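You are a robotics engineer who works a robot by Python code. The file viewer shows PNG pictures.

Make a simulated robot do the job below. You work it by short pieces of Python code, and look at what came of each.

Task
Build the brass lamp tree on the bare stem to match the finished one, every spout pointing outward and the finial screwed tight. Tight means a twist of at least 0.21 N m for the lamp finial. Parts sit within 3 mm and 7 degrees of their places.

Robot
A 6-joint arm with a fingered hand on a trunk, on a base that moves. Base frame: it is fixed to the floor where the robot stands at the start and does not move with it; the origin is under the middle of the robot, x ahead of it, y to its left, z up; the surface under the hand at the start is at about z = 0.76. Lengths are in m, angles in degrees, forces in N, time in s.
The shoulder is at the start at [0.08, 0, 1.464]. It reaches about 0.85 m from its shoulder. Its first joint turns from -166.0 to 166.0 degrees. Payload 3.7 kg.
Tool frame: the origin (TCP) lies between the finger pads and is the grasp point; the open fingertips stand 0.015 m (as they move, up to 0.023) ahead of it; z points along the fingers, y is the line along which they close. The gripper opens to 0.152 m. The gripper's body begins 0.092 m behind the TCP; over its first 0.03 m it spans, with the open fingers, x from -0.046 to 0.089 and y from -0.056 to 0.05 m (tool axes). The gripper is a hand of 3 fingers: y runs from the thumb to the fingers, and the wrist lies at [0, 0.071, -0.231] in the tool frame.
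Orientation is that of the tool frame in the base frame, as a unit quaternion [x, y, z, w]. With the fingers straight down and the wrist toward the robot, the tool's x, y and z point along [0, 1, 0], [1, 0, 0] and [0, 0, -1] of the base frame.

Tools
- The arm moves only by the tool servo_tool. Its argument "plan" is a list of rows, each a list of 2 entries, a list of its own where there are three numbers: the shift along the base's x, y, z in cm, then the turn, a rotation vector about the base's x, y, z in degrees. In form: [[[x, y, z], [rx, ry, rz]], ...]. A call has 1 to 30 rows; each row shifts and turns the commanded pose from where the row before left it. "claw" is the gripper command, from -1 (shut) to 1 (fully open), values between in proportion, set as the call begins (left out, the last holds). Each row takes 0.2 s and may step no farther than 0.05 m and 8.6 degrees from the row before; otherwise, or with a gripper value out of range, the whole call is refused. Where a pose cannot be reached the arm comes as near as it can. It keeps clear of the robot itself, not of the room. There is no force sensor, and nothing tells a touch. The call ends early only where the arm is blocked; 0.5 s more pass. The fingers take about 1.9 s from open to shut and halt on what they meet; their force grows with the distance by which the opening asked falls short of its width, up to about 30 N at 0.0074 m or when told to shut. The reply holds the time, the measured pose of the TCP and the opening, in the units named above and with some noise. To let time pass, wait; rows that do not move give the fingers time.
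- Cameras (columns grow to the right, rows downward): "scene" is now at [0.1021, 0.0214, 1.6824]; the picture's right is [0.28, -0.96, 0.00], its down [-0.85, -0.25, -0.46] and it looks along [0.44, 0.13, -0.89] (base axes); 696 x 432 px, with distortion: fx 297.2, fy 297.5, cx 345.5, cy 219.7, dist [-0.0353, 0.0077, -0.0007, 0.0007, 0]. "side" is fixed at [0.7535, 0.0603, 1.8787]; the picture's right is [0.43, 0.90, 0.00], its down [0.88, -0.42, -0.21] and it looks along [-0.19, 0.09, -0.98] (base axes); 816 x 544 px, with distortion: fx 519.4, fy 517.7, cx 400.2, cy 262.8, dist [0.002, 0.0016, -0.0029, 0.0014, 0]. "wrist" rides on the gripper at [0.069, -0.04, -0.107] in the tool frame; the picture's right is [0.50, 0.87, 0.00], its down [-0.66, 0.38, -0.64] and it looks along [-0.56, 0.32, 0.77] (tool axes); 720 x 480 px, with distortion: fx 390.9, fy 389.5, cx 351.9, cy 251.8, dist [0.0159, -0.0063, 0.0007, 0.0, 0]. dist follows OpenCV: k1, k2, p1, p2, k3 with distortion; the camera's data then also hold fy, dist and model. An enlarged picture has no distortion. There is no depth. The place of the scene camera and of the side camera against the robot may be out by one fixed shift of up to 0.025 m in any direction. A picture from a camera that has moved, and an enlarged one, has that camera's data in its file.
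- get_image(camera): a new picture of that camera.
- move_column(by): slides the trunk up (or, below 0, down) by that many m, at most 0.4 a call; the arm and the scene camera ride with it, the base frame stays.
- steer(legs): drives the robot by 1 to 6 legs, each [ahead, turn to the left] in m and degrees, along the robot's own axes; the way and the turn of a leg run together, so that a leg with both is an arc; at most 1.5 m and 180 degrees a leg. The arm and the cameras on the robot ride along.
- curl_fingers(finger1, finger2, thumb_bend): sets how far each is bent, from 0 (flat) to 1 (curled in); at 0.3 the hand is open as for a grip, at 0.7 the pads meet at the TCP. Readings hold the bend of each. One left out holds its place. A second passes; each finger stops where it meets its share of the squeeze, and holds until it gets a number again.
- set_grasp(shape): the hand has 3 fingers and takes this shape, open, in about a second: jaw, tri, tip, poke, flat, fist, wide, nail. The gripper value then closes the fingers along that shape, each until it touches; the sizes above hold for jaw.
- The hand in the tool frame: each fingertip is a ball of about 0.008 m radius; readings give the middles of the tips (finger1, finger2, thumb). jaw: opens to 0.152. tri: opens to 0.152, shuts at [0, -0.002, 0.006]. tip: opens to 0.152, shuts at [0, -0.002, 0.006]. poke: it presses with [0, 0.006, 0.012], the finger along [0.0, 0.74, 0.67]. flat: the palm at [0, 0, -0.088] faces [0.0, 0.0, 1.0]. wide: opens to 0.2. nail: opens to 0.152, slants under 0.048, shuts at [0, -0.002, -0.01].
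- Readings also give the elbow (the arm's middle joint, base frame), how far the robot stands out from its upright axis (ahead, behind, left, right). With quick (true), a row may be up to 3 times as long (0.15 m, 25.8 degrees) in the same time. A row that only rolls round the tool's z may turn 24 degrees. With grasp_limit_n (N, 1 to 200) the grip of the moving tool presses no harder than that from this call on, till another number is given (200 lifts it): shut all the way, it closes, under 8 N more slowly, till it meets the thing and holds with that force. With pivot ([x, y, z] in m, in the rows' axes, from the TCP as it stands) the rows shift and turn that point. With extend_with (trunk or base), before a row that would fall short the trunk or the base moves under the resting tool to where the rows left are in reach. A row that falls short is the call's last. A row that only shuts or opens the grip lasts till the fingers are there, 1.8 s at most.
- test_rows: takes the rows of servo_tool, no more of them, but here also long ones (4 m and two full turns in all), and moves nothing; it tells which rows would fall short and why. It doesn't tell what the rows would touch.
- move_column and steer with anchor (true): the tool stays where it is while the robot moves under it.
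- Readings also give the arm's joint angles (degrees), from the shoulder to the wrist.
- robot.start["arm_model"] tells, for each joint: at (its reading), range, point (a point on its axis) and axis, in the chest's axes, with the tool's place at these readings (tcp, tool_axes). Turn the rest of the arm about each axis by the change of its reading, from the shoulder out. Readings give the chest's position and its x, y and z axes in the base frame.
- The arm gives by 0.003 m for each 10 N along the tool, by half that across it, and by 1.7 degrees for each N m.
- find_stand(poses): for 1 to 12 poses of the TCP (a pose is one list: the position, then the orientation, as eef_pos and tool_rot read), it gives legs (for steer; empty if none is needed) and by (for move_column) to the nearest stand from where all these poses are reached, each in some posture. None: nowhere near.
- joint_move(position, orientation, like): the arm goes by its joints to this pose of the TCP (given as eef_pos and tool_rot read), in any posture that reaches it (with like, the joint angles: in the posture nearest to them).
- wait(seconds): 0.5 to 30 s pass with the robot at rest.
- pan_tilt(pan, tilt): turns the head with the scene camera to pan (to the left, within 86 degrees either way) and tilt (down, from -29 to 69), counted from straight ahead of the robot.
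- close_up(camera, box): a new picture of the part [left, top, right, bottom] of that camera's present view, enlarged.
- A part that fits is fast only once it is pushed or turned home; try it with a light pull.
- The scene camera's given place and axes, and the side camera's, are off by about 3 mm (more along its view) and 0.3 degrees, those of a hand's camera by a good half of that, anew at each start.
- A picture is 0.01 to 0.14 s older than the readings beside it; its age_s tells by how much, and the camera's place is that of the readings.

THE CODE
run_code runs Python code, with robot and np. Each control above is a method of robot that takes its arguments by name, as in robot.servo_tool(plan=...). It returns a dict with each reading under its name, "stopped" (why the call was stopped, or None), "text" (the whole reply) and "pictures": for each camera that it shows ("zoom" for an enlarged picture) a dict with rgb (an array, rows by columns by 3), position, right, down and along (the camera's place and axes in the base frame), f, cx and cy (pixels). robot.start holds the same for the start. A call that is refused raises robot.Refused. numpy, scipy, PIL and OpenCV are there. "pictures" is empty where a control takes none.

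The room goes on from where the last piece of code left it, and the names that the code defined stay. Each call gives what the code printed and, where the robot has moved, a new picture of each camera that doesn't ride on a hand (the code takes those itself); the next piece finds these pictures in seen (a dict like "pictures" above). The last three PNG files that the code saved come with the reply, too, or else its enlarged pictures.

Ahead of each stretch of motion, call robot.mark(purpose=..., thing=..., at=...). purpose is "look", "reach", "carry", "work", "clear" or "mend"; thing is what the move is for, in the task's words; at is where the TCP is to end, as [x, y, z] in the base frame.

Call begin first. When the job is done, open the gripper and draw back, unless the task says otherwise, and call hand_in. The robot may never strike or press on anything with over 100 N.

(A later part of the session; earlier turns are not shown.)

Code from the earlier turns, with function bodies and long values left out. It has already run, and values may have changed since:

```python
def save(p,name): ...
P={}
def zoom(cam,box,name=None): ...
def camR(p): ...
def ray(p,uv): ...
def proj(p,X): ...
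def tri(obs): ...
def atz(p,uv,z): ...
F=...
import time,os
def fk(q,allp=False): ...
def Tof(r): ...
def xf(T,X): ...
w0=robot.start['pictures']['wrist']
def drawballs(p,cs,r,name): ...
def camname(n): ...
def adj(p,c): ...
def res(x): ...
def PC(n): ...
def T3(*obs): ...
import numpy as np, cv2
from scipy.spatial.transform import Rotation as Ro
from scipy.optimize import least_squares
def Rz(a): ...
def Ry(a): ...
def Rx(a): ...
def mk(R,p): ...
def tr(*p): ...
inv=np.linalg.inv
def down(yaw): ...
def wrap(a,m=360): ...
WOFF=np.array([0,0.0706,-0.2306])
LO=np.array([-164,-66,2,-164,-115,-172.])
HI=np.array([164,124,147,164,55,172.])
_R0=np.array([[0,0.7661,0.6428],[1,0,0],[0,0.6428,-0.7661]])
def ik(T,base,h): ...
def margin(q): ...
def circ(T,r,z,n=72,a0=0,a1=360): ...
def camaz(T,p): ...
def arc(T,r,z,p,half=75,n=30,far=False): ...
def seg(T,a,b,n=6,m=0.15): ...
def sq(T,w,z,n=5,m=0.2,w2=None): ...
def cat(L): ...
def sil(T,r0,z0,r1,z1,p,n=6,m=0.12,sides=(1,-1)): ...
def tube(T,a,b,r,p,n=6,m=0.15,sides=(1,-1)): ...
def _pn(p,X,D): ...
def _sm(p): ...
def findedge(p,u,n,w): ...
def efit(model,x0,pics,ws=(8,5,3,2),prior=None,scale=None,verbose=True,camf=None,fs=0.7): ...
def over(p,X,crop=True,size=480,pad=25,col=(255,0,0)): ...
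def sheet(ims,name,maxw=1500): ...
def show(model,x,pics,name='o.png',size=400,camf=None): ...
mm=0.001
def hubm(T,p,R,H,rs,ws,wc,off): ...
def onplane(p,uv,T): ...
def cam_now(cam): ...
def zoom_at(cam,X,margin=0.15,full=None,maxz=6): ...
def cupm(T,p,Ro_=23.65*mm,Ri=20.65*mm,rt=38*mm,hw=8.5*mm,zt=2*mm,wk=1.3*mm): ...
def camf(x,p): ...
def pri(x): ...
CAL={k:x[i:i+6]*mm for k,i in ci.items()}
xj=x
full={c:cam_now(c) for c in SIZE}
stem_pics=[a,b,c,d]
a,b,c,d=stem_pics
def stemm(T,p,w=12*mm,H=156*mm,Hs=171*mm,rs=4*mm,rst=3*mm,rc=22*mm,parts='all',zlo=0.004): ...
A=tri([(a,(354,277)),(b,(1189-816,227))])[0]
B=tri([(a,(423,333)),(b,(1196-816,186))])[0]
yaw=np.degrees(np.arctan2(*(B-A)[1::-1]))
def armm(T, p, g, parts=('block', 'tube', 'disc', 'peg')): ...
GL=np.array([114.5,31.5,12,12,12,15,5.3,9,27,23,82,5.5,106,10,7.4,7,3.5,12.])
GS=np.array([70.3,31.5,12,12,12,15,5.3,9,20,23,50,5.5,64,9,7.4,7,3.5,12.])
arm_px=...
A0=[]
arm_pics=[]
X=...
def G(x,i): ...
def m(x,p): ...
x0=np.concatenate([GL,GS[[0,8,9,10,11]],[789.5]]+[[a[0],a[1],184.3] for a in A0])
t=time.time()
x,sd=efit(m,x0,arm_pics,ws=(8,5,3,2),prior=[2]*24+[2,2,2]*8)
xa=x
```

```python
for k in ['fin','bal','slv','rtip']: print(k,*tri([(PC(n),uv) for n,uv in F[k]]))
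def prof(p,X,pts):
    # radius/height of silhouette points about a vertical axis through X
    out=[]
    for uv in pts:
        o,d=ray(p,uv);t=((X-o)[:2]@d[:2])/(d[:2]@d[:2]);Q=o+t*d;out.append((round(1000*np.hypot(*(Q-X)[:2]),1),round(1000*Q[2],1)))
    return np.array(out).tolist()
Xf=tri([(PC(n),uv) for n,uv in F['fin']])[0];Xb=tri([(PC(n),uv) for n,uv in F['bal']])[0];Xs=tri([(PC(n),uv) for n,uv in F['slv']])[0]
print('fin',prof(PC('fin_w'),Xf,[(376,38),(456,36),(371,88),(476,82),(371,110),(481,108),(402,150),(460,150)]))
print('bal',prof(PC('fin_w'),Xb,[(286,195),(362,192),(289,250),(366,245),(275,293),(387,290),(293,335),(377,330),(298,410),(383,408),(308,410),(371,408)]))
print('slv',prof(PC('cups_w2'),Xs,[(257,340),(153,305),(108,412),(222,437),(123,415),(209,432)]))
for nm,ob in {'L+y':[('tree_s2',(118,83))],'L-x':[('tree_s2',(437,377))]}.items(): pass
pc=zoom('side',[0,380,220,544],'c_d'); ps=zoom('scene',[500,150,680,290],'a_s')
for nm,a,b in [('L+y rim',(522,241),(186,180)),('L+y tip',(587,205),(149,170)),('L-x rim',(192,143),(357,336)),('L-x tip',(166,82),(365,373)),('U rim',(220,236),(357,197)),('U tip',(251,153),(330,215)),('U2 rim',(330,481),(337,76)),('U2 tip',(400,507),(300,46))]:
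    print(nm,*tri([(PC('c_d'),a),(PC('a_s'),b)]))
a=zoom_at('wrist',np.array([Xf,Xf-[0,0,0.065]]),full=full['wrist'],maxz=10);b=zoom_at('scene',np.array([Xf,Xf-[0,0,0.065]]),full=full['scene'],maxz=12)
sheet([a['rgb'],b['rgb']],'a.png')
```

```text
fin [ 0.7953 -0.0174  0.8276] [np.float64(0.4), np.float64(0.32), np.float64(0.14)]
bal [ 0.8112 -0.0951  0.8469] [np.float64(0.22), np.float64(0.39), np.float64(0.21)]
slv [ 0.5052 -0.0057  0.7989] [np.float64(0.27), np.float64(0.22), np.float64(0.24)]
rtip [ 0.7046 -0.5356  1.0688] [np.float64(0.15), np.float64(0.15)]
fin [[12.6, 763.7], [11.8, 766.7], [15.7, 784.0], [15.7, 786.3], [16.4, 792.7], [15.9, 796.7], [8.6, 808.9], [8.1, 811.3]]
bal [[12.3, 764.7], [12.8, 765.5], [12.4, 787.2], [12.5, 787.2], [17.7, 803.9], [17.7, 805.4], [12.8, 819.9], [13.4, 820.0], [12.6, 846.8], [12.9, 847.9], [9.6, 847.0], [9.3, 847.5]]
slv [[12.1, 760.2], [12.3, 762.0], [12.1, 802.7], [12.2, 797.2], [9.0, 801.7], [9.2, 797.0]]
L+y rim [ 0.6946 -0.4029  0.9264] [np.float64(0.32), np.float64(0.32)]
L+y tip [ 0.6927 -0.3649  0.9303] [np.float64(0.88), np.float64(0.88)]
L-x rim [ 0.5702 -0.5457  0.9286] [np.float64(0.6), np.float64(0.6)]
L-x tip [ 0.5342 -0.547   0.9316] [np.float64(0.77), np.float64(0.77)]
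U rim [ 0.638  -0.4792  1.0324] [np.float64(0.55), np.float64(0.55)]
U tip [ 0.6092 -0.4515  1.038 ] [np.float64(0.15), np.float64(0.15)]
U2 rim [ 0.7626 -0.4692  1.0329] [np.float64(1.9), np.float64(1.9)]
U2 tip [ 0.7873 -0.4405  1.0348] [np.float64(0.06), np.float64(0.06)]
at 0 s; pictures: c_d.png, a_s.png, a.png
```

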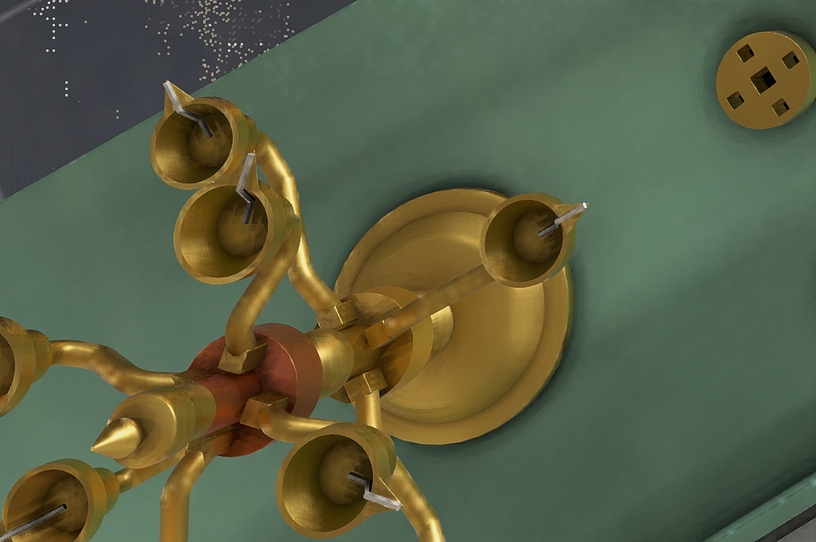

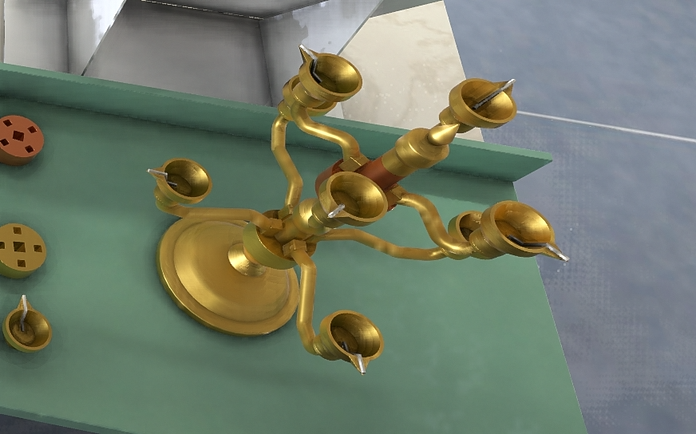

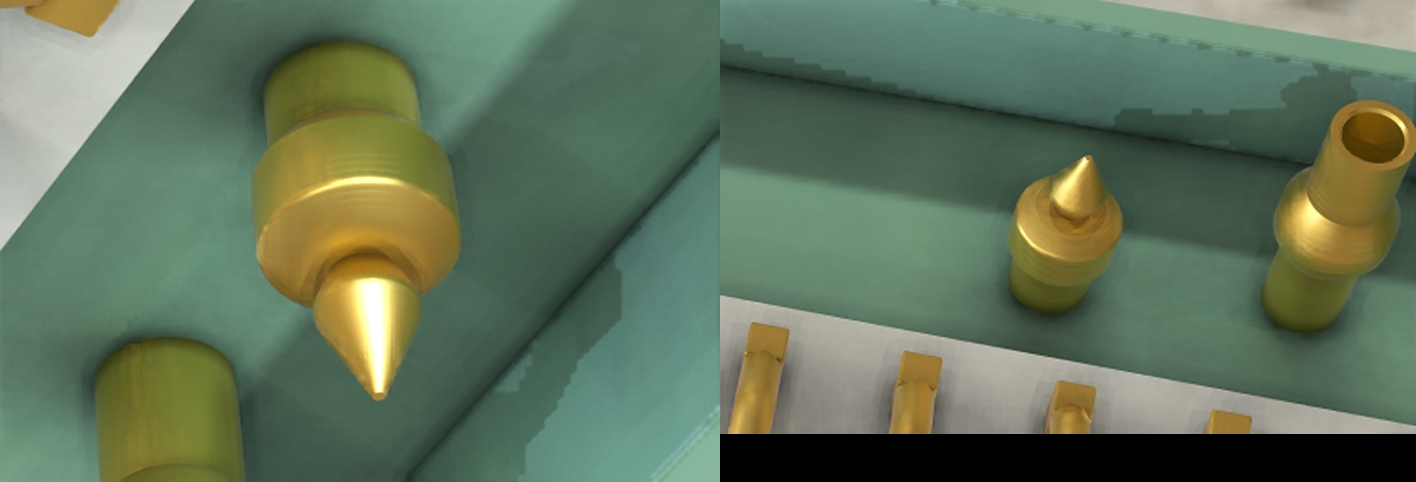

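```python
Tt=Tof(robot.start);w=adj(w0,CAL['wrist'])
Tf1=Tt@mk(Rz(30),[0,0,0]);Tth=Tt@mk(Rz(-90),[0,0,0])
for off in(0.009,0.0105):
    print('f1',[(onplane(w,uv,Tf1@tr(0,-off,0))*1000).round(1)[[0,2]].tolist() for uv in [(632,101),(665,195)]])
    print('th',[(onplane(w,uv,Tth@tr(0,off,0))*1000).round(1)[[0,2]].tolist() for uv in [(63,97),(33,191)]])
print('f1 outline',[(onplane(w,uv,Tf1)*1000).round(1)[[0,2]].tolist() for uv in [(571,95),(625,50),(683,95),(597,165),(596,260),(560,360),(545,440),(712,165)]])
print('th outline',[(onplane(w,uv,Tth)*1000).round(1)[[0,2]].tolist() for uv in [(129,95),(75,49),(15,92),(103,160),(104,265),(140,360),(158,440)]])
Tf2=Tt@mk(Rz(150),[0,0,0]);s_=adj(P['tip_d'],CAL['side'])
for off in(0.0095,-0.0095): print('f2',[(onplane(s_,uv,Tf2@tr(0,off,0))*1000).round(1)[[0,2]].tolist() for uv in [(354,346),(431,187)]])
print('cam in tool',xf(inv(Tt),w['position']))
a=zoom('side',[180,420,420,544],'lip_d');b=zoom('scene',[380,130,540,200],'lip_s')
```

```text
f1 [[79.5, -13.6], [68.6, -46.2]]
th [[82.6, -15.3], [71.2, -46.9]]
f1 [[78.5, -15.9], [67.9, -47.7]]
th [[81.5, -17.6], [70.5, -48.4]]
f1 outline [[77.1, 17.9], [97.6, 28.7], [93.4, -6.9], [68.0, -19.3], [55.2, -47.4], [40.9, -66.1], [33.8, -78.4], [83.2, -34.0]]
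th outline [[79.2, 15.0], [99.5, 26.1], [95.9, -8.3], [71.0, -19.5], [57.1, -49.9], [43.6, -67.0], [36.1, -78.9]]
f2 [[34.9, 134.8], [19.2, 98.7]]
f2 [[86.8, -36.5], [74.0, -65.8]]
cam in tool [[ 0.0684 -0.0409 -0.1068]]
at 0 s; pictures: lip_d.png, lip_s.png
```

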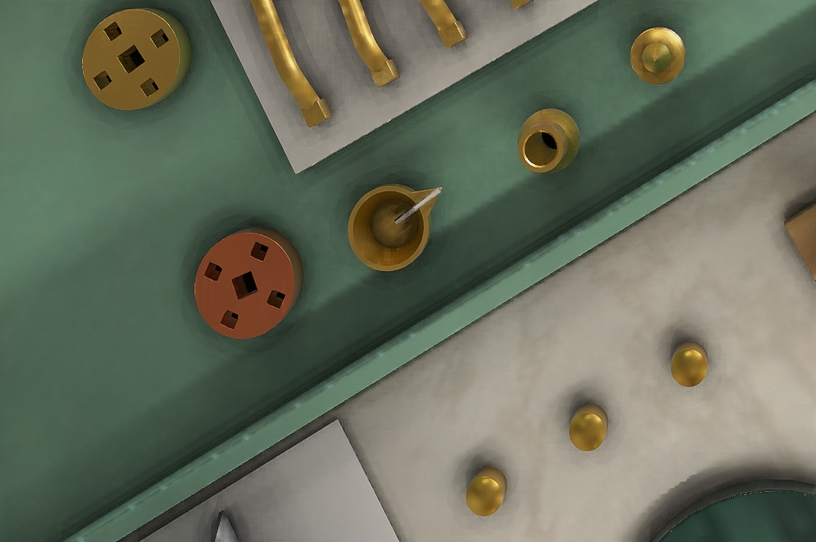

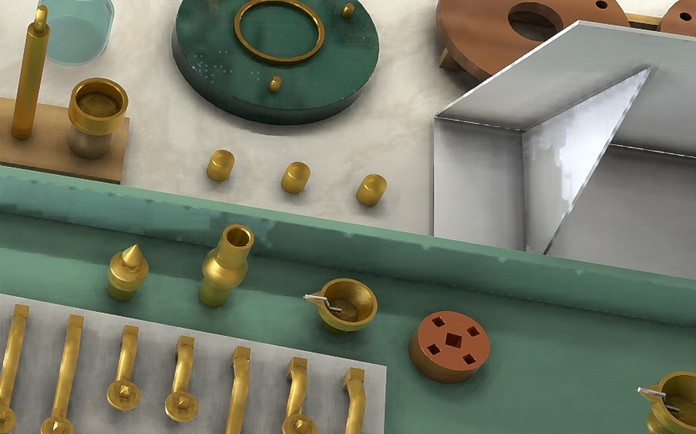

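```python
print('box corner',tri([(PC('lip_d'),(338,420)),(PC('lip_s'),(434,117))]))
for z in (0.80,0.81): print(z,[atz(PC('lip_d'),uv,z) for uv in [(65,541),(815,82)]],[atz(PC('lip_s'),uv,z) for uv in [(0,178),(695,292)]])
STEM=mk(Rz(20.3),[0.56786,0.45111,0.842]);HT=0.022;ZT=0.7633
CUPS=[mk(Rz(a[2]),[a[0]*mm,a[1]*mm,0.7944]) for a in xj[26:50].reshape(-1,3)]
HUBB=mk(Rz(xj[52]),[xj[50]*mm,xj[51]*mm,0.7853]);HUBC=mk(Rz(xj[55]),[xj[53]*mm,xj[54]*mm,0.7853])
ARMS=[mk(Rz(a[2]),[a[0]*mm,a[1]*mm,0.7892])@tr(0.0008,0,0) for a in xa[24:].reshape(-1,3)];KIND=[k for _,k in arm_px]
def seat(kind,k):
    return STEM@mk(Rz(90*k+(45 if kind=='S' else 0)),[0,0,0])@tr(0.0204,0,0.022 if kind=='L' else 0.1275)
def pegT(kind,k): return seat(kind,k)@tr((0.1135 if kind=='L' else 0.0695),0,0.0326)
def armgrasp(kind,sgn,th=12):
    x,z=(0.044,0.0183) if kind=='L' else (0.0262,0.0165)
    R=Ry(th)@down(90 if sgn>0 else -90)   # sgn +: tenon on tool +x
    return mk(R,np.array([x,0,z])-R@np.array([0,-0.0043,0.009]))
def best(T,base,h):
    s,D=ik(T,base,h)
    if not s: return -50-1000*(D-0.607)
    return min(max(margin(q) for q in s),(0.600-D)*1000)
def okv(T,base,h,up=0.04): return min(best(T,base,h),best(tr(0,0,up)@T,base,h))
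def score(base,h,verbose=False):
    out={}
    for kind in 'LS':
        idx=[i for i in range(8) if KIND[i]==kind]
        pk={s:[okv(ARMS[i]@armgrasp(kind,s),base,h) for i in idx] for s in(1,-1)}
        pl={s:[okv(seat(kind,k)@armgrasp(kind,s),base,h) for k in range(4)] for s in(1,-1)}
        out['arm'+kind]=min(min(max(pk[1][j],pk[-1][j]) for j in range(4)),min(max(pl[1][k],pl[-1][k]) for k in range(4)))
        if verbose: print(kind,{s:np.round(pk[s]).tolist() for s in pk},{s:np.round(pl[s]).tolist() for s in pl})
    ys=range(-180,180,30)
    def rnd(p): return sorted([okv(mk(down(y),p),base,h) for y in ys])[-3]
    out['cups']=min(rnd(c[:3,3]+[0,0,0.008]) for c in CUPS)
    out['cupL']=min(rnd(pegT('L',k)[:3,3]+[0,0,0.038]) for k in range(4))
    out['cupS']=min(rnd(pegT('S',k)[:3,3]+[0,0,0.038]) for k in range(4))
    out['hubs']=min(rnd(HUBB[:3,3]+[0,0,.005]),rnd(HUBC[:3,3]+[0,0,.005]))
    out['top']=min(rnd([0.568,0.451,z]) for z in(0.87,1.08))
    out['misc']=min(rnd(p) for p in([0.811,-0.095,0.85],[0.505,-0.006,0.8],[0.795,-0.017,0.8]))
    return out
t=time.time()
for bx in (0.26,0.30,0.34):
  for by in (0.03,0.08):
    for h in (1.28,1.33,1.38):
        o=score((bx,by,10),h);print(bx,by,h,{k:int(v) for k,v in o.items()})
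print(time.time()-t)
```

```text
box corner (array([ 0.8782, -0.2115,  0.9529]), [np.float64(8.17), np.float64(8.17)])
0.8 [array([ 0.8887, -0.4293,  0.8   ]), array([0.8492, 0.0599, 0.8   ])] [array([0.8533, 0.1093, 0.8   ]), array([ 0.9029, -0.4759,  0.8   ])]
0.81 [array([ 0.8876, -0.4247,  0.81  ]), array([0.8484, 0.0599, 0.81  ])] [array([0.845 , 0.1083, 0.81  ]), array([ 0.894 , -0.4703,  0.81  ])]
0.26 0.03 1.28 {'armL': -2, 'armS': -15, 'cups': -3, 'cupL': -5, 'cupS': -20, 'hubs': 2, 'top': -10, 'misc': -3}
0.26 0.03 1.33 {'armL': 5, 'armS': -11, 'cups': 6, 'cupL': 2, 'cupS': -12, 'hubs': -5, 'top': -7, 'misc': 6}
0.26 0.03 1.38 {'armL': 13, 'armS': -6, 'cups': -3, 'cupL': 5, 'cupS': -7, 'hubs': -75, 'top': -4, 'misc': 17}
0.26 0.08 1.28 {'armL': 2, 'armS': -18, 'cups': -1, 'cupL': -9, 'cupS': -25, 'hubs': -54, 'top': -18, 'misc': 0}
0.26 0.08 1.33 {'armL': 10, 'armS': -13, 'cups': -4, 'cupL': 0, 'cupS': -19, 'hubs': -77, 'top': -11, 'misc': 9}
0.26 0.08 1.38 {'armL': 18, 'armS': -7, 'cups': -52, 'cupL': 7, 'cupS': -9, 'hubs': -103, 'top': -6, 'misc': 19}
0.3 0.03 1.28 {'armL': -4, 'armS': -18, 'cups': -6, 'cupL': -5, 'cupS': -22, 'hubs': 13, 'top': -13, 'misc': -5}
0.3 0.03 1.33 {'armL': 3, 'armS': -14, 'cups': 3, 'cupL': 0, 'cupS': -15, 'hubs': 8, 'top': -8, 'misc': 4}
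0.3 0.03 1.38 {'armL': 11, 'armS': -9, 'cups': 14, 'cupL': 8, 'cupS': -6, 'hubs': -51, 'top': -5, 'misc': 15}
0.3 0.08 1.28 {'armL': 1, 'armS': -20, 'cups': -5, 'cupL': -10, 'cupS': -25, 'hubs': 8, 'top': -20, 'misc': -3}
0.3 0.08 1.33 {'armL': 9, 'armS': -16, 'cups': 4, 'cupL': 0, 'cupS': -21, 'hubs': -53, 'top': -14, 'misc': 6}
0.3 0.08 1.38 {'armL': 17, 'armS': -11, 'cups': 0, 'cupL': 5, 'cupS': -11, 'hubs': -80, 'top': -7, 'misc': 16}
0.34 0.03 1.28 {'armL': -7, 'armS': -18, 'cups': -8, 'cupL': -7, 'cupS': -24, 'hubs': 17, 'top': -16, 'misc': -7}
0.34 0.03 1.33 {'armL': 1, 'armS': -14, 'cups': 2, 'cupL': -3, 'cupS': -17, 'hubs': 16, 'top': -10, 'misc': 3}
0.34 0.03 1.38 {'armL': 9, 'armS': -8, 'cups': 13, 'cupL': 5, 'cupS': -9, 'hubs': 8, 'top': -4, 'misc': 12}
0.34 0.08 1.28 {'armL': 0, 'armS': -21, 'cups': -8, 'cupL': -12, 'cupS': -27, 'hubs': 9, 'top': -23, 'misc': -6}
0.34 0.08 1.33 {'armL': 8, 'armS': -18, 'cups': 2, 'cupL': -5, 'cupS': -23, 'hubs': 11, 'top': -17, 'misc': 4}
0.34 0.08 1.38 {'armL': 15, 'armS': -12, 'cups': 13, 'cupL': 3, 'cupS': -13, 'hubs': -58, 'top': -10, 'misc': 14}
4.4145238399505615
at 0 s; pictures: none, as the robot has not moved
```

```python
for drop in (0.10,0.2,0.3,0.4,0.45,0.5):
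    for d in (0.15,0.25,0.35,0.45,0.5,0.55,0.6):
        s='';
        for y in range(-180,181,10):
            b=best(mk(down(y),[0.08+d,0,1.4-drop-0.2306]),(0,0,0),1.4)
            s+='#' if b>8 else ('+' if b>1 else '.')
        if '#' in s or '+' in s: print(drop,d,s)
for y in range(0,181,20): print(y,ik(mk(down(y),[0.08+0.4,0,1.4-0.35-0.2306]),(0,0,0),1.4)[0][0].round(0))
```

```text
0.1 0.45 ..+#+++.......................+++#+..
0.1 0.5 ..####++.....................++####..
0.1 0.55 .+######++.................++######+.
0.1 0.6 .+######.....................######+.
0.2 0.25 .++++#+.......................+#++++.
0.2 0.35 .+####++.....................++####+.
0.2 0.45 .+######+...................+######+.
0.2 0.5 .+#######++...............++#######+.
0.2 0.55 .+########.................########+.
0.2 0.6 .+###+.........................+###+.
0.3 0.15 .#######+...................+#######.
0.3 0.25 .+#######+.................+#######+.
0.3 0.35 .+#######++...............++#######+.
0.3 0.45 .+#########+++.........+++#########+.
0.3 0.5 .+########+...............+########+.
0.3 0.55 .+####+.......................+####+.
0.4 0.15 .##########++...........++##########.
0.4 0.25 .###########+...........+###########.
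0.4 0.35 .############+++++++++++############.
0.4 0.45 .#######+...................+#######.
0.4 0.5 .##+.............................+##.
0.45 0.15 .#############+++++++++#############.
0.45 0.25 .##############+++++++##############.
0.45 0.35 .###########+...........+###########.
0.45 0.45 .##+.............................+##.
0.5 0.15 .###################################.
0.5 0.25 .###############+++++###############.
0.5 0.35 .#####+.......................+#####.
0 [  -0.   34.   44.   -0. -118.   -0.]
20 [  -3.   33.   46.  -12. -117.  -19.]
40 [  -6.   30.   51.  -23. -114.  -38.]
60 [  -8.   26.   58.  -32. -109.  -56.]
80 [ -10.   22.   66.  -38. -101.  -73.]
100 [-10.  17.  74. -40. -90. -90.]
120 [ -10.   12.   80.  -38.  -79. -107.]
140 [  -7.    9.   85.  -31.  -67. -127.]
160 [  -4.    6.   88.  -18.  -58. -151.]
180 [  -0.    5.   90.   -0.  -55. -180.]
at 0 s; pictures: none, as the robot has not moved
```

```python
def score2(base,h,th=12):
    out={}
    for kind in 'LS':
        idx=[i for i in range(8) if KIND[i]==kind]
        out['pk'+kind]=[[int(okv(ARMS[i]@armgrasp(kind,s,th),base,h,0.03)) for i in idx] for s in(1,-1)]
        out['pl'+kind]=[[int(okv(seat(kind,k)@armgrasp(kind,s,th),base,h,0.025)) for k in range(4)] for s in(1,-1)]
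    ys=range(-180,180,10)
    def rnd(p): return sum([best(mk(down(y),p),base,h)>4 for y in ys])
    out['hubs']=[rnd(HUBB[:3,3]+[0,0,.005]),rnd(HUBC[:3,3]+[0,0,.005])]
    out['top']=[rnd([0.568,0.451,z]) for z in(1.06,1.11)]
    return out
for bx in (0.32,0.38):
  for by in (-0.04,0.03,0.10):
    for h in (1.38,1.43,1.475):
        print(bx+0.08,by,h,str(score2((bx,by,0),h)).replace(' ','').replace('np.int64','').replace("'",''))
```

```text
0.4 -0.04 1.38 {pkL:[[23,15,-1,-7],[0,6,27,35]],plL:[[-144,-75,28,-9],[-52,-148,-10,35]],pkS:[[29,10,4,-3],[-1,13,20,32]],plS:[[-88,0,1,-56],[-76,-73,-4,-6]],hubs:[(22),(16)],top:[(12),(8)]}
0.4 -0.04 1.43 {pkL:[[31,24,6,1],[9,14,35,46]],plL:[[-165,-97,30,0],[-76,-169,-52,44]],pkS:[[38,18,12,5],[6,21,28,41]],plS:[[-103,3,8,-71],[-91,-87,1,-7]],hubs:[(28),(8)],top:[(14),(12)]}
0.4 -0.04 1.475 {pkL:[[38,31,14,9],[16,22,43,55]],plL:[[-185,-120,33,-54],[-99,-189,-76,50]],pkS:[[45,25,20,13],[14,29,36,49]],plS:[[-118,6,14,-88],[-106,-103,7,-6]],hubs:[(19),(0)],top:[(17),(14)]}
0.4 0.03 1.38 {pkL:[[12,5,-7,-8],[9,16,33,41]],plL:[[-85,26,29,-18],[28,-87,-20,32]],pkS:[[19,1,-2,-6],[4,24,30,39]],plS:[[-2,-3,-5,-38],[0,-36,-8,-7]],hubs:[(25),(9)],top:[(7),(0)]}
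0.4 0.03 1.43 {pkL:[[20,13,1,1],[17,25,44,52]],plL:[[-107,5,32,-10],[15,-109,-12,40]],pkS:[[28,9,5,2],[12,32,38,49]],plS:[[4,0,1,-29],[6,-27,-2,-6]],hubs:[(18),(0)],top:[(10),(7)]}
0.4 0.03 1.475 {pkL:[[27,20,9,4],[25,32,53,57]],plL:[[-130,-62,35,-2],[-52,-132,-3,44]],pkS:[[35,17,13,11],[20,39,46,57]],plS:[[-56,2,7,-20],[-50,-17,3,-3]],hubs:[(10),(0)],top:[(13),(10)]}
0.4 0.1 1.38 {pkL:[[1,-3,-9,-4],[20,28,38,38]],plL:[[-11,19,22,-26],[18,-12,-26,22]],pkS:[[9,-4,-6,-5],[14,33,37,45]],plS:[[-11,-7,-12,-49],[-12,-49,-11,-6]],hubs:[(14),(0)],top:[(0),(0)]}
0.4 0.1 1.43 {pkL:[[9,5,0,-6],[29,36,49,42]],plL:[[-53,27,31,-18],[26,-52,-18,31]],pkS:[[17,3,2,4],[22,42,47,51]],plS:[[-5,-3,-5,-40],[-6,-41,-4,-2]],hubs:[(8),(0)],top:[(7),(0)]}
0.4 0.1 1.475 {pkL:[[17,12,9,-78],[36,44,60,47]],plL:[[-77,34,39,-10],[32,-77,-10,36]],pkS:[[24,12,11,-58],[29,50,55,57]],plS:[[0,0,0,-32],[0,-32,2,1]],hubs:[(0),(0)],top:[(12),(7)]}
0.46 -0.04 1.38 {pkL:[[23,16,-7,-13],[-4,1,23,27]],plL:[[-125,-72,20,-9],[17,-134,-13,30]],pkS:[[26,8,0,-9],[-7,11,20,27]],plS:[[-78,5,3,-27],[-52,-65,-9,0]],hubs:[(20),(24)],top:[(10),(7)]}
0.46 -0.04 1.43 {pkL:[[34,24,1,-4],[3,10,34,38]],plL:[[-146,-95,21,-1],[-6,-155,-52,39]],pkS:[[37,16,8,0],[0,19,28,38]],plS:[[-92,9,10,-16],[-67,-80,-3,-1]],hubs:[(28),(16)],top:[(13),(10)]}
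0.46 -0.04 1.475 {pkL:[[41,31,9,3],[11,17,45,49]],plL:[[-167,-118,23,7],[-74,-175,-76,48]],pkS:[[48,23,16,7],[8,26,35,48]],plS:[[-108,12,17,-63],[-84,-96,2,-2]],hubs:[(27),(9)],top:[(17),(13)]}
0.46 0.03 1.38 {pkL:[[10,1,-13,-14],[6,15,25,33]],plL:[[-65,21,20,-17],[27,-72,-25,28]],pkS:[[21,-3,-7,-12],[0,25,25,31]],plS:[[-9,1,-3,-42],[-1,-38,-14,-1]],hubs:[(24),(16)],top:[(4),(0)]}
0.46 0.03 1.43 {pkL:[[18,10,-4,-5],[14,23,36,43]],plL:[[-87,8,21,-10],[35,-94,-16,38]],pkS:[[29,5,0,-3],[7,33,36,42]],plS:[[-2,5,4,-34],[4,-29,-8,-3]],hubs:[(24),(9)],top:[(9),(4)]}
0.46 0.03 1.475 {pkL:[[26,17,3,4],[21,30,47,48]],plL:[[-110,-59,23,-2],[17,-117,-6,46]],pkS:[[36,12,8,5],[15,40,47,53]],plS:[[-2,9,11,-26],[11,-20,-2,-5]],hubs:[(16),(0)],top:[(14),(9)]}
0.46 0.1 1.38 {pkL:[[-2,-8,-15,-12],[21,22,31,29]],plL:[[-19,13,20,-24],[19,-13,-31,18]],pkS:[[7,-10,-12,-12],[11,26,29,38]],plS:[[-17,-1,-9,-53],[-11,-51,-17,-5]],hubs:[(20),(8)],top:[(0),(0)]}
0.46 0.1 1.43 {pkL:[[5,0,-6,-1],[29,33,41,32]],plL:[[-9,21,23,-17],[27,-3,-22,27]],pkS:[[15,-1,-3,-2],[19,37,39,42]],plS:[[-11,3,-1,-44],[-5,-42,-11,-7]],hubs:[(13),(0)],top:[(6),(0)]}
0.46 0.1 1.475 {pkL:[[13,7,2,-57],[36,44,51,36]],plL:[[-56,29,24,-9],[34,-61,-14,36]],pkS:[[22,6,4,7],[26,48,50,47]],plS:[[-5,7,6,-36],[0,-34,-5,-6]],hubs:[(3),(0)],top:[(10),(6)]}
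at 0 s; pictures: none, as the robot has not moved
```

```python
import itertools
def armgrasp(kind,sgn,th=12,ro=0):
    x,z=(0.044,0.0183) if kind=='L' else (0.0262,0.0165)
    R=Ry(th)@down(90 if sgn>0 else -90)@Rx(-ro)   # ro>0: hand leans to the thumb side
    return mk(R,np.array([x,0,z])-R@np.array([0,-0.0043,0.009]))
G_=armgrasp('L',1,0,17);print(xf(G_,WOFF), xf(G_,[0,-0.0173,0.009]))
def tier(kind,base,h,hp=None,opts=None):
    hp=hp or h;idx=[i for i in range(8) if KIND[i]==kind]
    opts=opts or [(s,th,ro) for s in(1,-1) for th in((6,12,18) if kind=='L' else (4,12)) for ro in(0,8,16)]
    Gs=[armgrasp(kind,*o) for o in opts]
    pk=np.array([[best(ARMS[i]@g,base,hp) for g in Gs] for i in idx]);pl=np.array([[okv(seat(kind,k)@g,base,h,0.025) for g in Gs] for k in range(4)])
    M=np.minimum(pk[:,None,:],pl[None,:,:]);B=M.max(2)
    perm=max(itertools.permutations(range(4)),key=lambda p:min(B[p[k],k] for k in range(4)))
    return min(B[perm[k],k] for k in range(4)),[(idx[perm[k]],opts[M[perm[k],k].argmax()],int(B[perm[k],k])) for k in range(4)]
def nyaw(p,base,h): return int(sum([best(mk(down(y),p),base,h)>4 for y in range(-180,180,10)]))
t=time.time()
for kind in 'LS':
  print(kind)
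  for sx in (0.28,0.34,0.40,0.46):
    for sy in (-0.06,0.0,0.06,0.12,0.18):
        base=(sx-0.08,sy,0)
        print(sx,sy,[(h,int(tier(kind,base,h)[0]),nyaw((HUBB if kind=='L' else HUBC)[:3,3],base,h)) for h in(1.35,1.40,1.44,1.475)])
print(time.time()-t)
```

```text
[[0.044  0.0016 0.2693]] [[ 0.044  -0.0124  0.0145]]
L
0.28 -0.06 [(1.35, -101, 23), (1.4, -120, 17), (1.44, -137, 11), (1.475, -154, 0)]
0.28 0.0 [(1.35, -59, 18), (1.4, -80, 11), (1.44, -98, 2), (1.475, -116, 0)]
0.28 0.06 [(1.35, 17, 10), (1.4, 0, 0), (1.44, -62, 0), (1.475, -81, 0)]
0.28 0.12 [(1.35, 13, 0), (1.4, 14, 0), (1.44, 10, 0), (1.475, -55, 0)]
0.28 0.18 [(1.35, 5, 0), (1.4, 6, 0), (1.44, -60, 0), (1.475, -84, 0)]
0.34 -0.06 [(1.35, -69, 22), (1.4, -89, 26), (1.44, -107, 19), (1.475, -125, 12)]
0.34 0.0 [(1.35, 13, 25), (1.4, -1, 18), (1.44, -64, 13), (1.475, -82, 5)]
0.34 0.06 [(1.35, 19, 18), (1.4, 22, 12), (1.44, 16, 3), (1.475, -2, 0)]
0.34 0.12 [(1.35, 12, 9), (1.4, 21, 0), (1.44, 23, 0), (1.475, 17, 0)]
0.34 0.18 [(1.35, 7, 0), (1.4, 13, 0), (1.44, 12, 0), (1.475, -55, 0)]
0.4 -0.06 [(1.35, -60, 20), (1.4, -80, 24), (1.44, -98, 29), (1.475, -116, 20)]
0.4 0.0 [(1.35, 15, 22), (1.4, 15, 26), (1.44, -4, 20), (1.475, -66, 12)]
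0.4 0.06 [(1.35, 16, 24), (1.4, 21, 16), (1.44, 23, 10), (1.475, 24, 4)]
0.4 0.12 [(1.35, 8, 16), (1.4, 16, 9), (1.44, 23, 0), (1.475, 27, 0)]
0.4 0.18 [(1.35, 6, 6), (1.4, 11, 0), (1.44, 18, 0), (1.475, 12, 0)]
0.46 -0.06 [(1.35, -56, 20), (1.4, -76, 24), (1.44, -95, 32), (1.475, -113, 30)]
0.46 0.0 [(1.35, 16, 20), (1.4, 19, 26), (1.44, 0, 27), (1.475, -63, 19)]
0.46 0.06 [(1.35, 11, 24), (1.4, 17, 23), (1.44, 20, 16), (1.475, 21, 10)]
0.46 0.12 [(1.35, 4, 20), (1.4, 13, 13), (1.44, 18, 6), (1.475, 21, 0)]
0.46 0.18 [(1.35, 0, 11), (1.4, 9, 2), (1.44, 15, 0), (1.475, 19, 0)]
S
0.28 -0.06 [(1.35, -102, 0), (1.4, -112, 0), (1.44, -123, 0), (1.475, -135, 0)]
0.28 0.0 [(1.35, -6, 0), (1.4, -60, 0), (1.44, -72, 0), (1.475, -85, 0)]
0.28 0.06 [(1.35, -2, 0), (1.4, 0, 0), (1.44, -1, 0), (1.475, -1, 0)]
0.28 0.12 [(1.35, -4, 0), (1.4, 3, 0), (1.44, 2, 0), (1.475, -55, 0)]
0.28 0.18 [(1.35, -5, 0), (1.4, 1, 0), (1.44, -56, 0), (1.475, -79, 0)]
0.34 -0.06 [(1.35, -76, 10), (1.4, -87, 3), (1.44, -99, 0), (1.475, -110, 0)]
0.34 0.0 [(1.35, -6, 6), (1.4, -5, 0), (1.44, -4, 0), (1.475, -60, 0)]
0.34 0.06 [(1.35, -8, 0), (1.4, -7, 0), (1.44, -7, 0), (1.475, -6, 0)]
0.34 0.12 [(1.35, -10, 0), (1.4, -3, 0), (1.44, -4, 0), (1.475, -5, 0)]
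0.34 0.18 [(1.35, -11, 0), (1.4, -5, 0), (1.44, 0, 0), (1.475, -3, 0)]
0.4 -0.06 [(1.35, -53, 20), (1.4, -64, 14), (1.44, -76, 8), (1.475, -88, 0)]
0.4 0.0 [(1.35, -6, 14), (1.4, -7, 8), (1.44, -6, 0), (1.475, -4, 0)]
0.4 0.06 [(1.35, -12, 8), (1.4, -5, 0), (1.44, -3, 0), (1.475, -1, 0)]
0.4 0.12 [(1.35, -15, 0), (1.4, -9, 0), (1.44, -4, 0), (1.475, -1, 0)]
0.4 0.18 [(1.35, -17, 0), (1.4, -11, 0), (1.44, -6, 0), (1.475, -3, 0)]
0.46 -0.06 [(1.35, 1, 23), (1.4, 0, 22), (1.44, -56, 16), (1.475, -69, 9)]
0.46 0.0 [(1.35, -4, 24), (1.4, -1, 16), (1.44, -2, 10), (1.475, -2, 0)]
0.46 0.06 [(1.35, -10, 15), (1.4, -4, 8), (1.44, -5, 0), (1.475, -5, 0)]
0.46 0.12 [(1.35, -15, 8), (1.4, -9, 0), (1.44, -7, 0), (1.475, -4, 0)]
0.46 0.18 [(1.35, -20, 0), (1.4, -15, 0), (1.44, -10, 0), (1.475, -5, 0)]
12.554975032806396
at 0 s; pictures: none, as the robot has not moved
```

```python
for name,opts in [('mild',[(s,th,ro) for s in(1,-1) for th in(0,6,12) for ro in(-8,0,8)]),('wide',[(s,th,ro) for s in(1,-1) for th in(-12,0,12) for ro in(-15,0,15)])]:
  print(name)
  for sx in (0.16,0.22,0.28,0.34,0.42,0.5):
    row=[]
    for sy in (-0.04,0.02,0.08,0.14,0.20,0.26):
        base=(sx-0.08,sy,0)
        a=max((int(tier('S',base,h,None,opts)[0]),h) for h in(1.30,1.36,1.42,1.475))
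        b=max((int(tier('S',base,h,hp,opts)[0]),h,hp) for h in(1.42,1.475) for hp in(1.2,1.28,1.36))
        row.append('%3d@%.2f|%3d@%.2f,%.2f'%(a+b))
    print(sx,'  '.join(row))
```

```text
mild
0.16 -114@1.30|-140@1.42,1.36  -63@1.30|-91@1.42,1.36    7@1.30| -1@1.42,1.28    0@1.30|  8@1.48,1.28  -65@1.30|  3@1.48,1.20  -93@1.30|-58@1.48,1.20
0.22 -86@1.30|-111@1.42,1.36    3@1.30|-61@1.42,1.36    7@1.36|  7@1.42,1.36    6@1.36| 12@1.42,1.36   -2@1.30|  7@1.48,1.28  -10@1.30|  2@1.48,1.28
0.28 -59@1.30|-83@1.42,1.36   -1@1.36| -3@1.42,1.36    1@1.36|  1@1.48,1.36    4@1.42|  6@1.48,1.36    0@1.36|  8@1.48,1.36   -3@1.36|  3@1.48,1.36
0.34  -3@1.36|-61@1.42,1.36   -3@1.48| -3@1.48,1.36   -4@1.36| -6@1.42,1.36   -2@1.48| -2@1.48,1.36    0@1.42|  2@1.48,1.36    0@1.42|  4@1.48,1.36
0.42  -2@1.36| -4@1.42,1.36   -4@1.36| -6@1.48,1.36   -1@1.48| -1@1.48,1.36    0@1.48| -1@1.48,1.36   -2@1.48| -3@1.48,1.36   -4@1.48| -4@1.48,1.36
0.5   6@1.48|  6@1.48,1.36    3@1.48|  3@1.48,1.36    1@1.48| -3@1.48,1.36   -2@1.48| -7@1.48,1.36   -2@1.48| -5@1.48,1.36   -7@1.48| -7@1.48,1.36
wide
0.16 -83@1.30|-94@1.42,1.28  -62@1.30| -5@1.42,1.20    5@1.30|  0@1.42,1.20    0@1.30| 10@1.42,1.28  -62@1.30|  7@1.42,1.20  -87@1.30|-50@1.48,1.20
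0.22   2@1.30|-65@1.42,1.36    5@1.30|  5@1.48,1.28    8@1.36|  9@1.48,1.28    6@1.36| 12@1.42,1.36   -2@1.30|  8@1.48,1.28  -13@1.30|  6@1.48,1.28
0.28  -2@1.30| -3@1.42,1.36    0@1.30|  0@1.48,1.36    2@1.36|  4@1.48,1.36    4@1.42|  7@1.48,1.36    3@1.36|  8@1.48,1.36   -8@1.36|  8@1.48,1.36
0.34   1@1.48|  1@1.48,1.36   -2@1.48| -2@1.48,1.36   -4@1.36| -4@1.48,1.36   -2@1.42|  0@1.48,1.36    0@1.42|  1@1.48,1.36    0@1.42|  4@1.48,1.36
0.42   0@1.30| -2@1.48,1.36   -4@1.36| -5@1.48,1.36    0@1.48|  0@1.48,1.36    3@1.48|  0@1.48,1.36    5@1.48|  0@1.48,1.36   -3@1.48| -2@1.48,1.36
0.5   9@1.48|  9@1.48,1.36    7@1.48|  7@1.48,1.36    6@1.48|  3@1.48,1.36    5@1.48| -2@1.48,1.36    4@1.48| -2@1.48,1.36   -1@1.48| -1@1.48,1.36
at 0 s; pictures: none, as the robot has not moved
```

```python
def bands(p,base,h,m=5,R=np.eye(3)):
    ys=np.arange(-180,180,3);ok=np.array([best(mk(down(y)@R,p),base,h)>m for y in ys]);out=[]
    if ok.all(): return 'all'
    for i in range(len(ys)):
        if ok[i] and not ok[i-1]:
            j=i
            while ok[(j+1)%len(ys)]: j+=1
            out.append((int(ys[i]),int(ys[i]+3*(j-i))))
    return out
for sx,sy in[(0.44,0.0),(0.47,0.0),(0.45,0.03),(0.47,0.03)]:
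    base=(sx-0.08,sy,0)
    for h in(1.38,1.41,1.475):
        print(sx,sy,h,'hb',bands([.6597,-.304,.79],base,h),'hc',bands([.8077,-.2915,.79],base,h),'c7',bands([.815,-.2,.805],base,h),'bal',bands([.811,-.095,.845],base,h),
          '| 1.05',bands([.568,.451,1.055],base,h),'1.11',bands([.568,.451,1.11],base,h),'tilt',bands([.568,.451,.96],base,h,R=Rx(-36)),bands([.568,.451,.86],base,h,R=Rx(-36)),'L',int(tier('L',base,h,None,[(s,12,r) for s in(1,-1) for r in (0,8)])[0]))
```

```text
0.44 0.0 1.38 hb [(6, 117), (135, 243)] hc [(54, 132), (150, 231)] c7 [(12, 141), (162, 291)] bal [(69, 153), (177, 264)] | 1.05 [(-159, -126), (-87, -54)] 1.11 [] tilt [(-90, -27), (174, 237)] [(-51, 198)] L 5
0.44 0.0 1.41 hb [(-27, 117), (135, 279)] hc [(72, 132), (150, 210)] c7 [(36, 141), (162, 267)] bal [(57, 156), (177, 273)] | 1.05 [(-168, -123), (-90, -42)] 1.11 [(-147, -126), (-87, -66)] tilt [(-90, -6), (153, 237)] [(-33, 183)] L -50
0.44 0.0 1.475 hb [(36, 120), (132, 216)] hc [] c7 [(87, 144), (159, 216)] bal [(24, 156), (174, 306)] | 1.05 [(-90, -24), (171, 240)] 1.11 [(-171, -123), (-90, -39)] tilt [(-54, 201)] [(3, 147)] L -84
0.47 0.0 1.38 hb [(9, 111), (132, 237)] hc [(30, 129), (150, 246)] c7 [(33, 138), (159, 267)] bal [(72, 153), (177, 258)] | 1.05 [(-153, -120), (-84, -51)] 1.11 [] tilt [(-177, -120), (-84, -27)] [(-54, 210)] L 6
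0.47 0.0 1.41 hb [(-12, 114), (132, 255)] hc [(51, 129), (147, 225)] c7 [(0, 141), (159, 300)] bal [(60, 153), (174, 267)] | 1.05 [(-162, -120), (-84, -42)] 1.11 [(-138, -123), (-81, -66)] tilt [(-87, -6), (162, 240)] [(-36, 192)] L -50
0.47 0.0 1.475 hb [(18, 114), (129, 228)] hc [(114, 132), (147, 165)] c7 [(66, 141), (159, 234)] bal [(21, 156), (174, 309)] | 1.05 [(-87, -21), (177, 243)] 1.11 [(-168, -120), (-84, -39)] tilt [(-57, 213)] [(0, 153)] L -84
0.45 0.03 1.38 hb [(-3, 111), (132, 249)] hc [(60, 129), (147, 216)] c7 [(12, 138), (159, 282)] bal [(63, 150), (171, 258)] | 1.05 [(-144, -126), (-87, -66)] 1.11 [] tilt [(-165, -123), (-90, -45)] [(-90, 237)] L 15
0.45 0.03 1.41 hb [(-15, 114), (132, 258)] hc [(81, 129), (147, 198)] c7 [(36, 138), (156, 258)] bal [(51, 150), (171, 270)] | 1.05 [(-159, -123), (-87, -51)] 1.11 [] tilt [(-90, -21), (171, 237)] [(-66, 213)] L 18
0.45 0.03 1.475 hb [(48, 114), (129, 198)] hc [] c7 [(90, 141), (156, 207)] bal [(18, 153), (171, 303)] | 1.05 [(-180, -120), (-90, -30)] 1.11 [(-165, -123), (-87, -48)] tilt [(-90, 54), (96, 237)] [(-21, 168)] L -60
0.47 0.03 1.38 hb [(-3, 111), (129, 240)] hc [(45, 126), (147, 228)] c7 [(21, 135), (156, 273)] bal [(66, 147), (171, 255)] | 1.05 [(-141, -123), (-84, -66)] 1.11 [] tilt [(-159, -120), (-87, -48)] [(-87, 240)] L 14
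0.47 0.03 1.41 hb [(-36, 111), (129, 276)] hc [(66, 129), (144, 207)] c7 [(18, 138), (156, 273)] bal [(54, 150), (171, 264)] | 1.05 [(-156, -120), (-84, -51)] 1.11 [] tilt [(-87, -21), (177, 240)] [(-69, 222)] L 16
0.47 0.03 1.475 hb [(36, 111), (126, 204)] hc [] c7 [(75, 138), (153, 219)] bal [(0, 150), (168, 318)] | 1.05 [(-177, -117), (-87, -30)] 1.11 [(-159, -120), (-87, -45)] tilt [(-87, 51), (102, 240)] [(-21, 174)] L -60
at 0 s; pictures: none, as the robot has not moved
```

```python
lib3=r'''
from scipy.interpolate import CubicSpline
from scipy.spatial.transform import Slerp
from scipy.sparse import lil_matrix
def _rz(a):
    c,s=np.cos(a),np.sin(a);o=np.zeros(a.shape+(3,3));o[...,0,0]=c;o[...,0,1]=-s;o[...,1,0]=s;o[...,1,1]=c;o[...,2,2]=1;return o
def _ry(a):
    c,s=np.cos(a),np.sin(a);o=np.zeros(a.shape+(3,3));o[...,0,0]=c;o[...,0,2]=s;o[...,2,0]=-s;o[...,2,2]=c;o[...,1,1]=1;return o
_R0n=Ro.from_matrix(_R0).as_matrix()
def vfk(Q,base,h):
    q=np.radians(np.atleast_2d(Q));S=np.array([base[0],base[1],h])+Rz(base[2])@[0.0799,0,0]
    R1=_rz(np.radians(base[2])-q[:,0]);R2=R1@_ry(-q[:,1]);R3=R1@_ry(-q[:,1]-q[:,2])
    E=S+R2@np.array([0.035,0,-0.3412]);W=E+R3@np.array([-0.035,0,-0.2617])
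    R=R3@_rz(-q[:,3])@_ry(-q[:,4])@_rz(-q[:,5])@_R0n
    return W-R@WOFF,R,S,E,W
FDIR=np.array([[.866,.5],[-.866,.5],[0,-1]])
def fchain(r):
    # tip, two knuckles, root: (radius,z), from the tip radius
    return np.array([[np.interp(r,FK_R,FK_P[:,i,j]) for j in(0,1)] for i in range(4)])
FK_R=np.array([0.008,0.046,0.084])
FK_P=np.array([[[.008,.006],[.025,-.008],[.042,-.038],[.038,-.088]],[[.046,.015],[.054,-.006],[.056,-.040],[.038,-.088]],[[.084,.006],[.081,-.016],[.070,-.047],[.038,-.088]]])
def handsph(r,n=3):
    r=np.broadcast_to(r,3);S=[]
    for d,ri in zip(FDIR,r):
        c=fchain(ri)
        for i in range(3):
            for t in np.arange(n)/n:
                a=c[i]+(c[i+1]-c[i])*t;S.append([a[0]*d[0],a[0]*d[1],a[1],0.0105 if i==0 else 0.012])
    for a in range(0,360,45): S.append([0.032*np.cos(np.radians(a)),0.032*np.sin(np.radians(a)),-0.106,0.018])
    S+=[[0,0,-0.104,0.016],[0,0,-0.14,0.048],[0,0.035,-0.19,0.048],[0,0.0706,-0.2306,0.055],[0.069,-0.04,-0.115,0.023],[0.05,-0.029,-0.13,0.018]]
    return np.array(S)
def sdbox(X,T,hs):
    q=np.abs((X-T[:3,3])@T[:3,:3])-hs;return np.linalg.norm(np.maximum(q,0),axis=-1)+np.minimum(q.max(-1),0)
def sdcyl(X,c,r,z0,z1):
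    a=np.hypot(X[...,0]-c[0],X[...,1]-c[1])-r;b=np.maximum(z0-X[...,2],X[...,2]-z1)
    return np.hypot(np.maximum(a,0),np.maximum(b,0))+np.minimum(np.maximum(a,b),0)
def sdcap(X,a,b,r):
    a=np.array(a);d=np.array(b)-a;t=np.clip((X-a)@d/(d@d),0,1);return np.linalg.norm(X-a-t[...,None]*d,axis=-1)-r
def sd_all(X,obs):
    return np.stack([{'b':sdbox,'c':sdcyl,'k':sdcap}[o[1]](X,*o[2:]) for o in obs],-1)
def robsph(Q,base,h,sph):
    Pp,R,S,E,W=vfk(Q,base,h)
    X=Pp[:,None,:]+np.einsum('nij,kj->nki',R,sph[:,:3]);t=np.linspace(0,1,7)[None,:-1,None]
    Fa=E[:,None]+t*(W-E)[:,None];Ua=E[:,None]+np.array([.15,.3,.5])[None,:,None]*(S-E)[:,None]
    return np.concatenate([X,Fa,Ua],1),np.concatenate([sph[:,3],[.065,.06,.055,.05,.05,.05],[.07]*3])
def ik1(T,base,h,like=None):
    s,D=ik(T,base,h)
    if not s: raise RuntimeError('out of reach %.3f'%D)
    s=[q for q in s if margin(q)>-2]
    if not s: raise RuntimeError('limits %s'%np.round(ik(T,base,h)[0][0]))
    return min(s,key=lambda q:np.abs(q-like).sum()) if like is not None else min(s,key=lambda q:q[4])
def optpath(qa,qb,base,h,sph,obs,N=20,clear=0.03,va=None,vb=None,wt=0.25,mg=6,lift=0.0):
    """joint path from qa to qb; va,vb: TCP direction of leaving / arriving"""
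    s=np.linspace(0,1,N+1)[:,None];Q0=qa+(qb-qa)*s
    Pa,Ra=vfk(qa,base,h)[:2];Pb,Rb=vfk(qb,base,h)[:2];Pa=Pa[0];Pb=Pb[0]
    Xe,rr=robsph(np.array([qa,qb]),base,h,sph);de=sd_all(Xe,obs)-rr[None,:,None]
    w=np.clip(np.abs(s[1:-1,0]-0.5)*2,0,1);ramp=np.clip(np.minimum(s,1-s)[1:-1,0]*4,0,1)
    near=np.where((s[1:-1,0]<0.5)[:,None],de[0].min(0)[None],de[1].min(0)[None])
    need=np.minimum(clear,np.minimum(near,clear)+ramp[:,None]*(clear-np.minimum(near,clear)))
    m=np.minimum(mg,ramp*mg+(1-ramp)*np.where(s[1:-1,0]<.5,margin(qa),margin(qb)))[:,None]
    ell=max(np.linalg.norm(Pb-Pa),0.15)/N
    zt=(Ra[0][:,2]+(Rb[0][:,2]-Ra[0][:,2])*s[1:-1])
    def f(x):
        Q=np.concatenate([[qa],x.reshape(-1,6),[qb]]);Pp,R,S,E,W=vfk(Q,base,h)
        X,rr=robsph(Q[1:-1],base,h,sph);d=(sd_all(X,obs)-rr[None,:,None]).min(1)
        A=np.diff(Pp,2,axis=0);V=Pp[2:]-Pp[:-2];Qi=Q[1:-1]
        o=np.concatenate([A*150,V*10,np.diff(Q,2,axis=0)*0.5,(Q[2:]-Q[:-2])*0.03,(R[1:-1,:,2]-zt)*wt*10,
            np.maximum(need-d,0)*400,np.maximum(m-(Qi-LO),0)*1.5,np.maximum(m-(HI-Qi),0)*1.5,np.maximum(np.minimum(30,min(qa[2],qb[2]))-Qi[:,2:3],0),np.maximum(min(-14,qa[1],qb[1])-Qi[:,1:2],0),np.maximum(Qi[:,4:5]-max(-15,qa[4],qb[4]),0)*.5],1)
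        e=np.zeros((N-1,3))
        if va is not None: e[0]=(Pp[1]-Pp[0]-np.array(va)*ell*0.7)*250
        if vb is not None: e[-1]=(Pp[-1]-Pp[-2]-np.array(vb)*ell*0.7)*250
        return np.concatenate([o,e],1).ravel()
    if lift:
        for i in range(1,N):
            Pp,R=vfk(Q0[i],base,h)[:2];sol=ik(mk(R[0],Pp[0]+[0,0,lift*np.sin(np.pi*i/N)]),base,h)[0]
            if sol: Q0[i]=min(sol,key=lambda q:np.abs(q-Q0[i]).sum())
    x0=Q0[1:-1].ravel();k=len(f(x0))//(N-1);J=lil_matrix((k*(N-1),6*(N-1)))
    for i in range(N-1): J[k*i:k*i+k,max(0,6*i-6):6*i+12]=1
    r=least_squares(f,x0,jac_sparsity=J,max_nfev=60,diff_step=None,tr_options=dict(atol=1e-8,btol=1e-8))
    return np.concatenate([[qa],r.x.reshape(-1,6),[qb]])
def q2T(Q,base,h,n=5):
    Qd=CubicSpline(np.arange(len(Q)),Q)(np.linspace(0,len(Q)-1,n*(len(Q)-1)+1));Pp,R=vfk(Qd,base,h)[:2]
    return [mk(r,p) for r,p in zip(R,Pp)]
def line(Ta,Tb,n=10):
    sl=Slerp([0,1],Ro.from_matrix([Ta[:3,:3],Tb[:3,:3]]))
    return [mk(sl(t).as_matrix(),Ta[:3,3]+t*(Tb[:3,3]-Ta[:3,3])) for t in np.linspace(0,1,n+1)]
def dT(Ta,Tb): return Tb[:3,3]-Ta[:3,3],Ro.from_matrix(Tb[:3,:3]@Ta[:3,:3].T).as_rotvec(degrees=True)
def timed(segs,acc=0.4,v0=0.15,v1=0.1):
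    """segs: list of (poses, speed share of the row limit) -> poses, one per row"""
    Ts=[segs[0][0][0]];vm=[]
    for Tl,v in segs:
        for T in Tl[1:]: Ts.append(T);vm.append(v)
    ds=np.array([max(np.linalg.norm(a)/0.05,np.linalg.norm(b)/8.6,1e-6) for a,b in (dT(Ts[i],Ts[i+1]) for i in range(len(Ts)-1))])
    vm=np.array(vm,float);v=np.minimum(np.r_[vm[0],vm],np.r_[vm,vm[-1]]);v[0]=min(v[0],v0);v[-1]=min(v[-1],v1)
    for i in range(len(ds)): v[i+1]=min(v[i+1],np.sqrt(v[i]**2+2*acc*ds[i]))
    for i in range(len(ds))[::-1]: v[i]=min(v[i],np.sqrt(v[i+1]**2+2*acc*ds[i]))
    t=np.r_[0,np.cumsum(2*ds/(v[1:]+v[:-1]))];n=int(np.ceil(t[-1]));tt=np.linspace(0,t[-1],n+1).clip(0,t[-1])
    sl=Slerp(t,Ro.from_matrix([T[:3,:3] for T in Ts]));Pp=np.array([T[:3,3] for T in Ts])
    return [mk(sl(a).as_matrix(),[np.interp(a,t,Pp[:,j]) for j in range(3)]) for a in tt]
def rows(Ts):
    return [[[round(float(v),4) for v in a*100],[round(float(v),4) for v in b]] for a,b in (dT(Ts[i],Ts[i+1]) for i in range(len(Ts)-1))]
def audit(Ts,base,h,sph,obs,like=None):
    Q=[]
    for T in Ts: like=ik1(T,base,h,like);Q.append(like)
    Q=np.array(Q);X,rr=robsph(Q,base,h,sph);d=(sd_all(X,obs)-rr[None,:,None]).min(1)
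    tilt=max(np.degrees(np.arccos(min(1,-T[2,2]))) for T in Ts)
    print('rows',len(Ts)-1,'margin %.0f'%min(margin(q) for q in Q),'q4min %.0f q2min %.0f'%(Q[:,2].min(),Q[:,1].min()),'maxdq %.0f'%np.abs(np.diff(Q,axis=0)).max(),'tilt %.0f'%tilt,'zmax %.3f'%max(T[2,3] for T in Ts),
      {obs[j][0]:'%.0f@%d'%(d[:,j].min()*1000,d[:,j].argmin()) for j in np.argsort(d.min(0))[:5]})
    return Q
'''
open('lib3.py','w').write(lib3); exec(lib3)
RT=np.array([0.7046,-0.5356])
def fixed_obs():
    o=[('table','b',mk(Rz(4.5),[0.66,-0.1,0.70]),np.array([0.21,0.80,0.0633])),
       ('lip','b',mk(Rz(4.6),[0.8635,0.0,0.76]),np.array([0.010,0.75,0.047])),
       ('back','b',mk(Rz(4.6),[1.19,0.0,0.76]),np.array([0.30,0.75,0.20])),
       ('rack','b',mk(Rz(3.85),[0.672,-0.0578,0.776]),np.array([0.079,0.187,0.0135])),
       ('refU','c',RT,0.13,0.96,1.045),('refC','c',RT,0.075,0.76,1.075)]
    for a in (94.3,184.3,4.3):
        u=np.array([np.cos(np.radians(a)),np.sin(np.radians(a)),0]);c=np.r_[RT,0]
        o+=[('refcup%d'%a,'c',(c+0.134*u)[:2],0.025,0.86,0.93),('refarm%d'%a,'k',c+[0,0,.88],c+0.12*u+[0,0,.875],0.016),('refsp%d'%a,'k',c+0.15*u+[0,0,.926],c+0.169*u+[0,0,.928],0.006)]
    return o
print(vfk([[10,30,60,20,-50,40]],(0,0,0),0)[0],fk(np.array([10,30,0,60,20,-50,40.]))[:3,3])
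# dry run of the first reach, relative to the present base
B=(0.385,0.027,8.0);TB=mk(Rz(B[2]),[B[0],B[1],1.41-1.464])
Tg=mk(down(105),[0.6597,-0.304,0.86]);Tg0=inv(TB)@Tg
print(ik(Tg,B,1.41)[0][0])
Ts=line(Tof(robot.start),mk(Ry(-18)@down(5),[0.53,0.22,1.08]),4)
print(robot.test_rows(plan=rows(Ts))['text'])
print(robot.find_stand(poses=[list(Tg[:3,3])+list(Ro.from_matrix(Tg[:3,:3]).as_quat())])['text'])
```

```text
[[ 0.7279 -0.129  -0.45  ]] [ 0.728  -0.1291 -0.4501]
[  65.0861    4.7052   96.7735  -12.7683  -63.4535 -160.3082]
would fall short: row 1, 2, 3, 4 (row 1: joint 3, 5 at its end (1 is at the shoulder); short by 0.015 m and 4.0 degrees; no clear posture reaches the last pose from here; with extend_with the robot looks for a place from which the rows are in reach)
fingertips at the last pose, as now bent (base frame): [[0.564, 0.295, 1.085], [0.577, 0.15, 1.089], [0.451, 0.212, 1.048]]
legs: [[0.0, -26.6], [0.1677, 0.0], [0.0, 26.6]]
by: -0.2
at 0 s; pictures: scene, side
```

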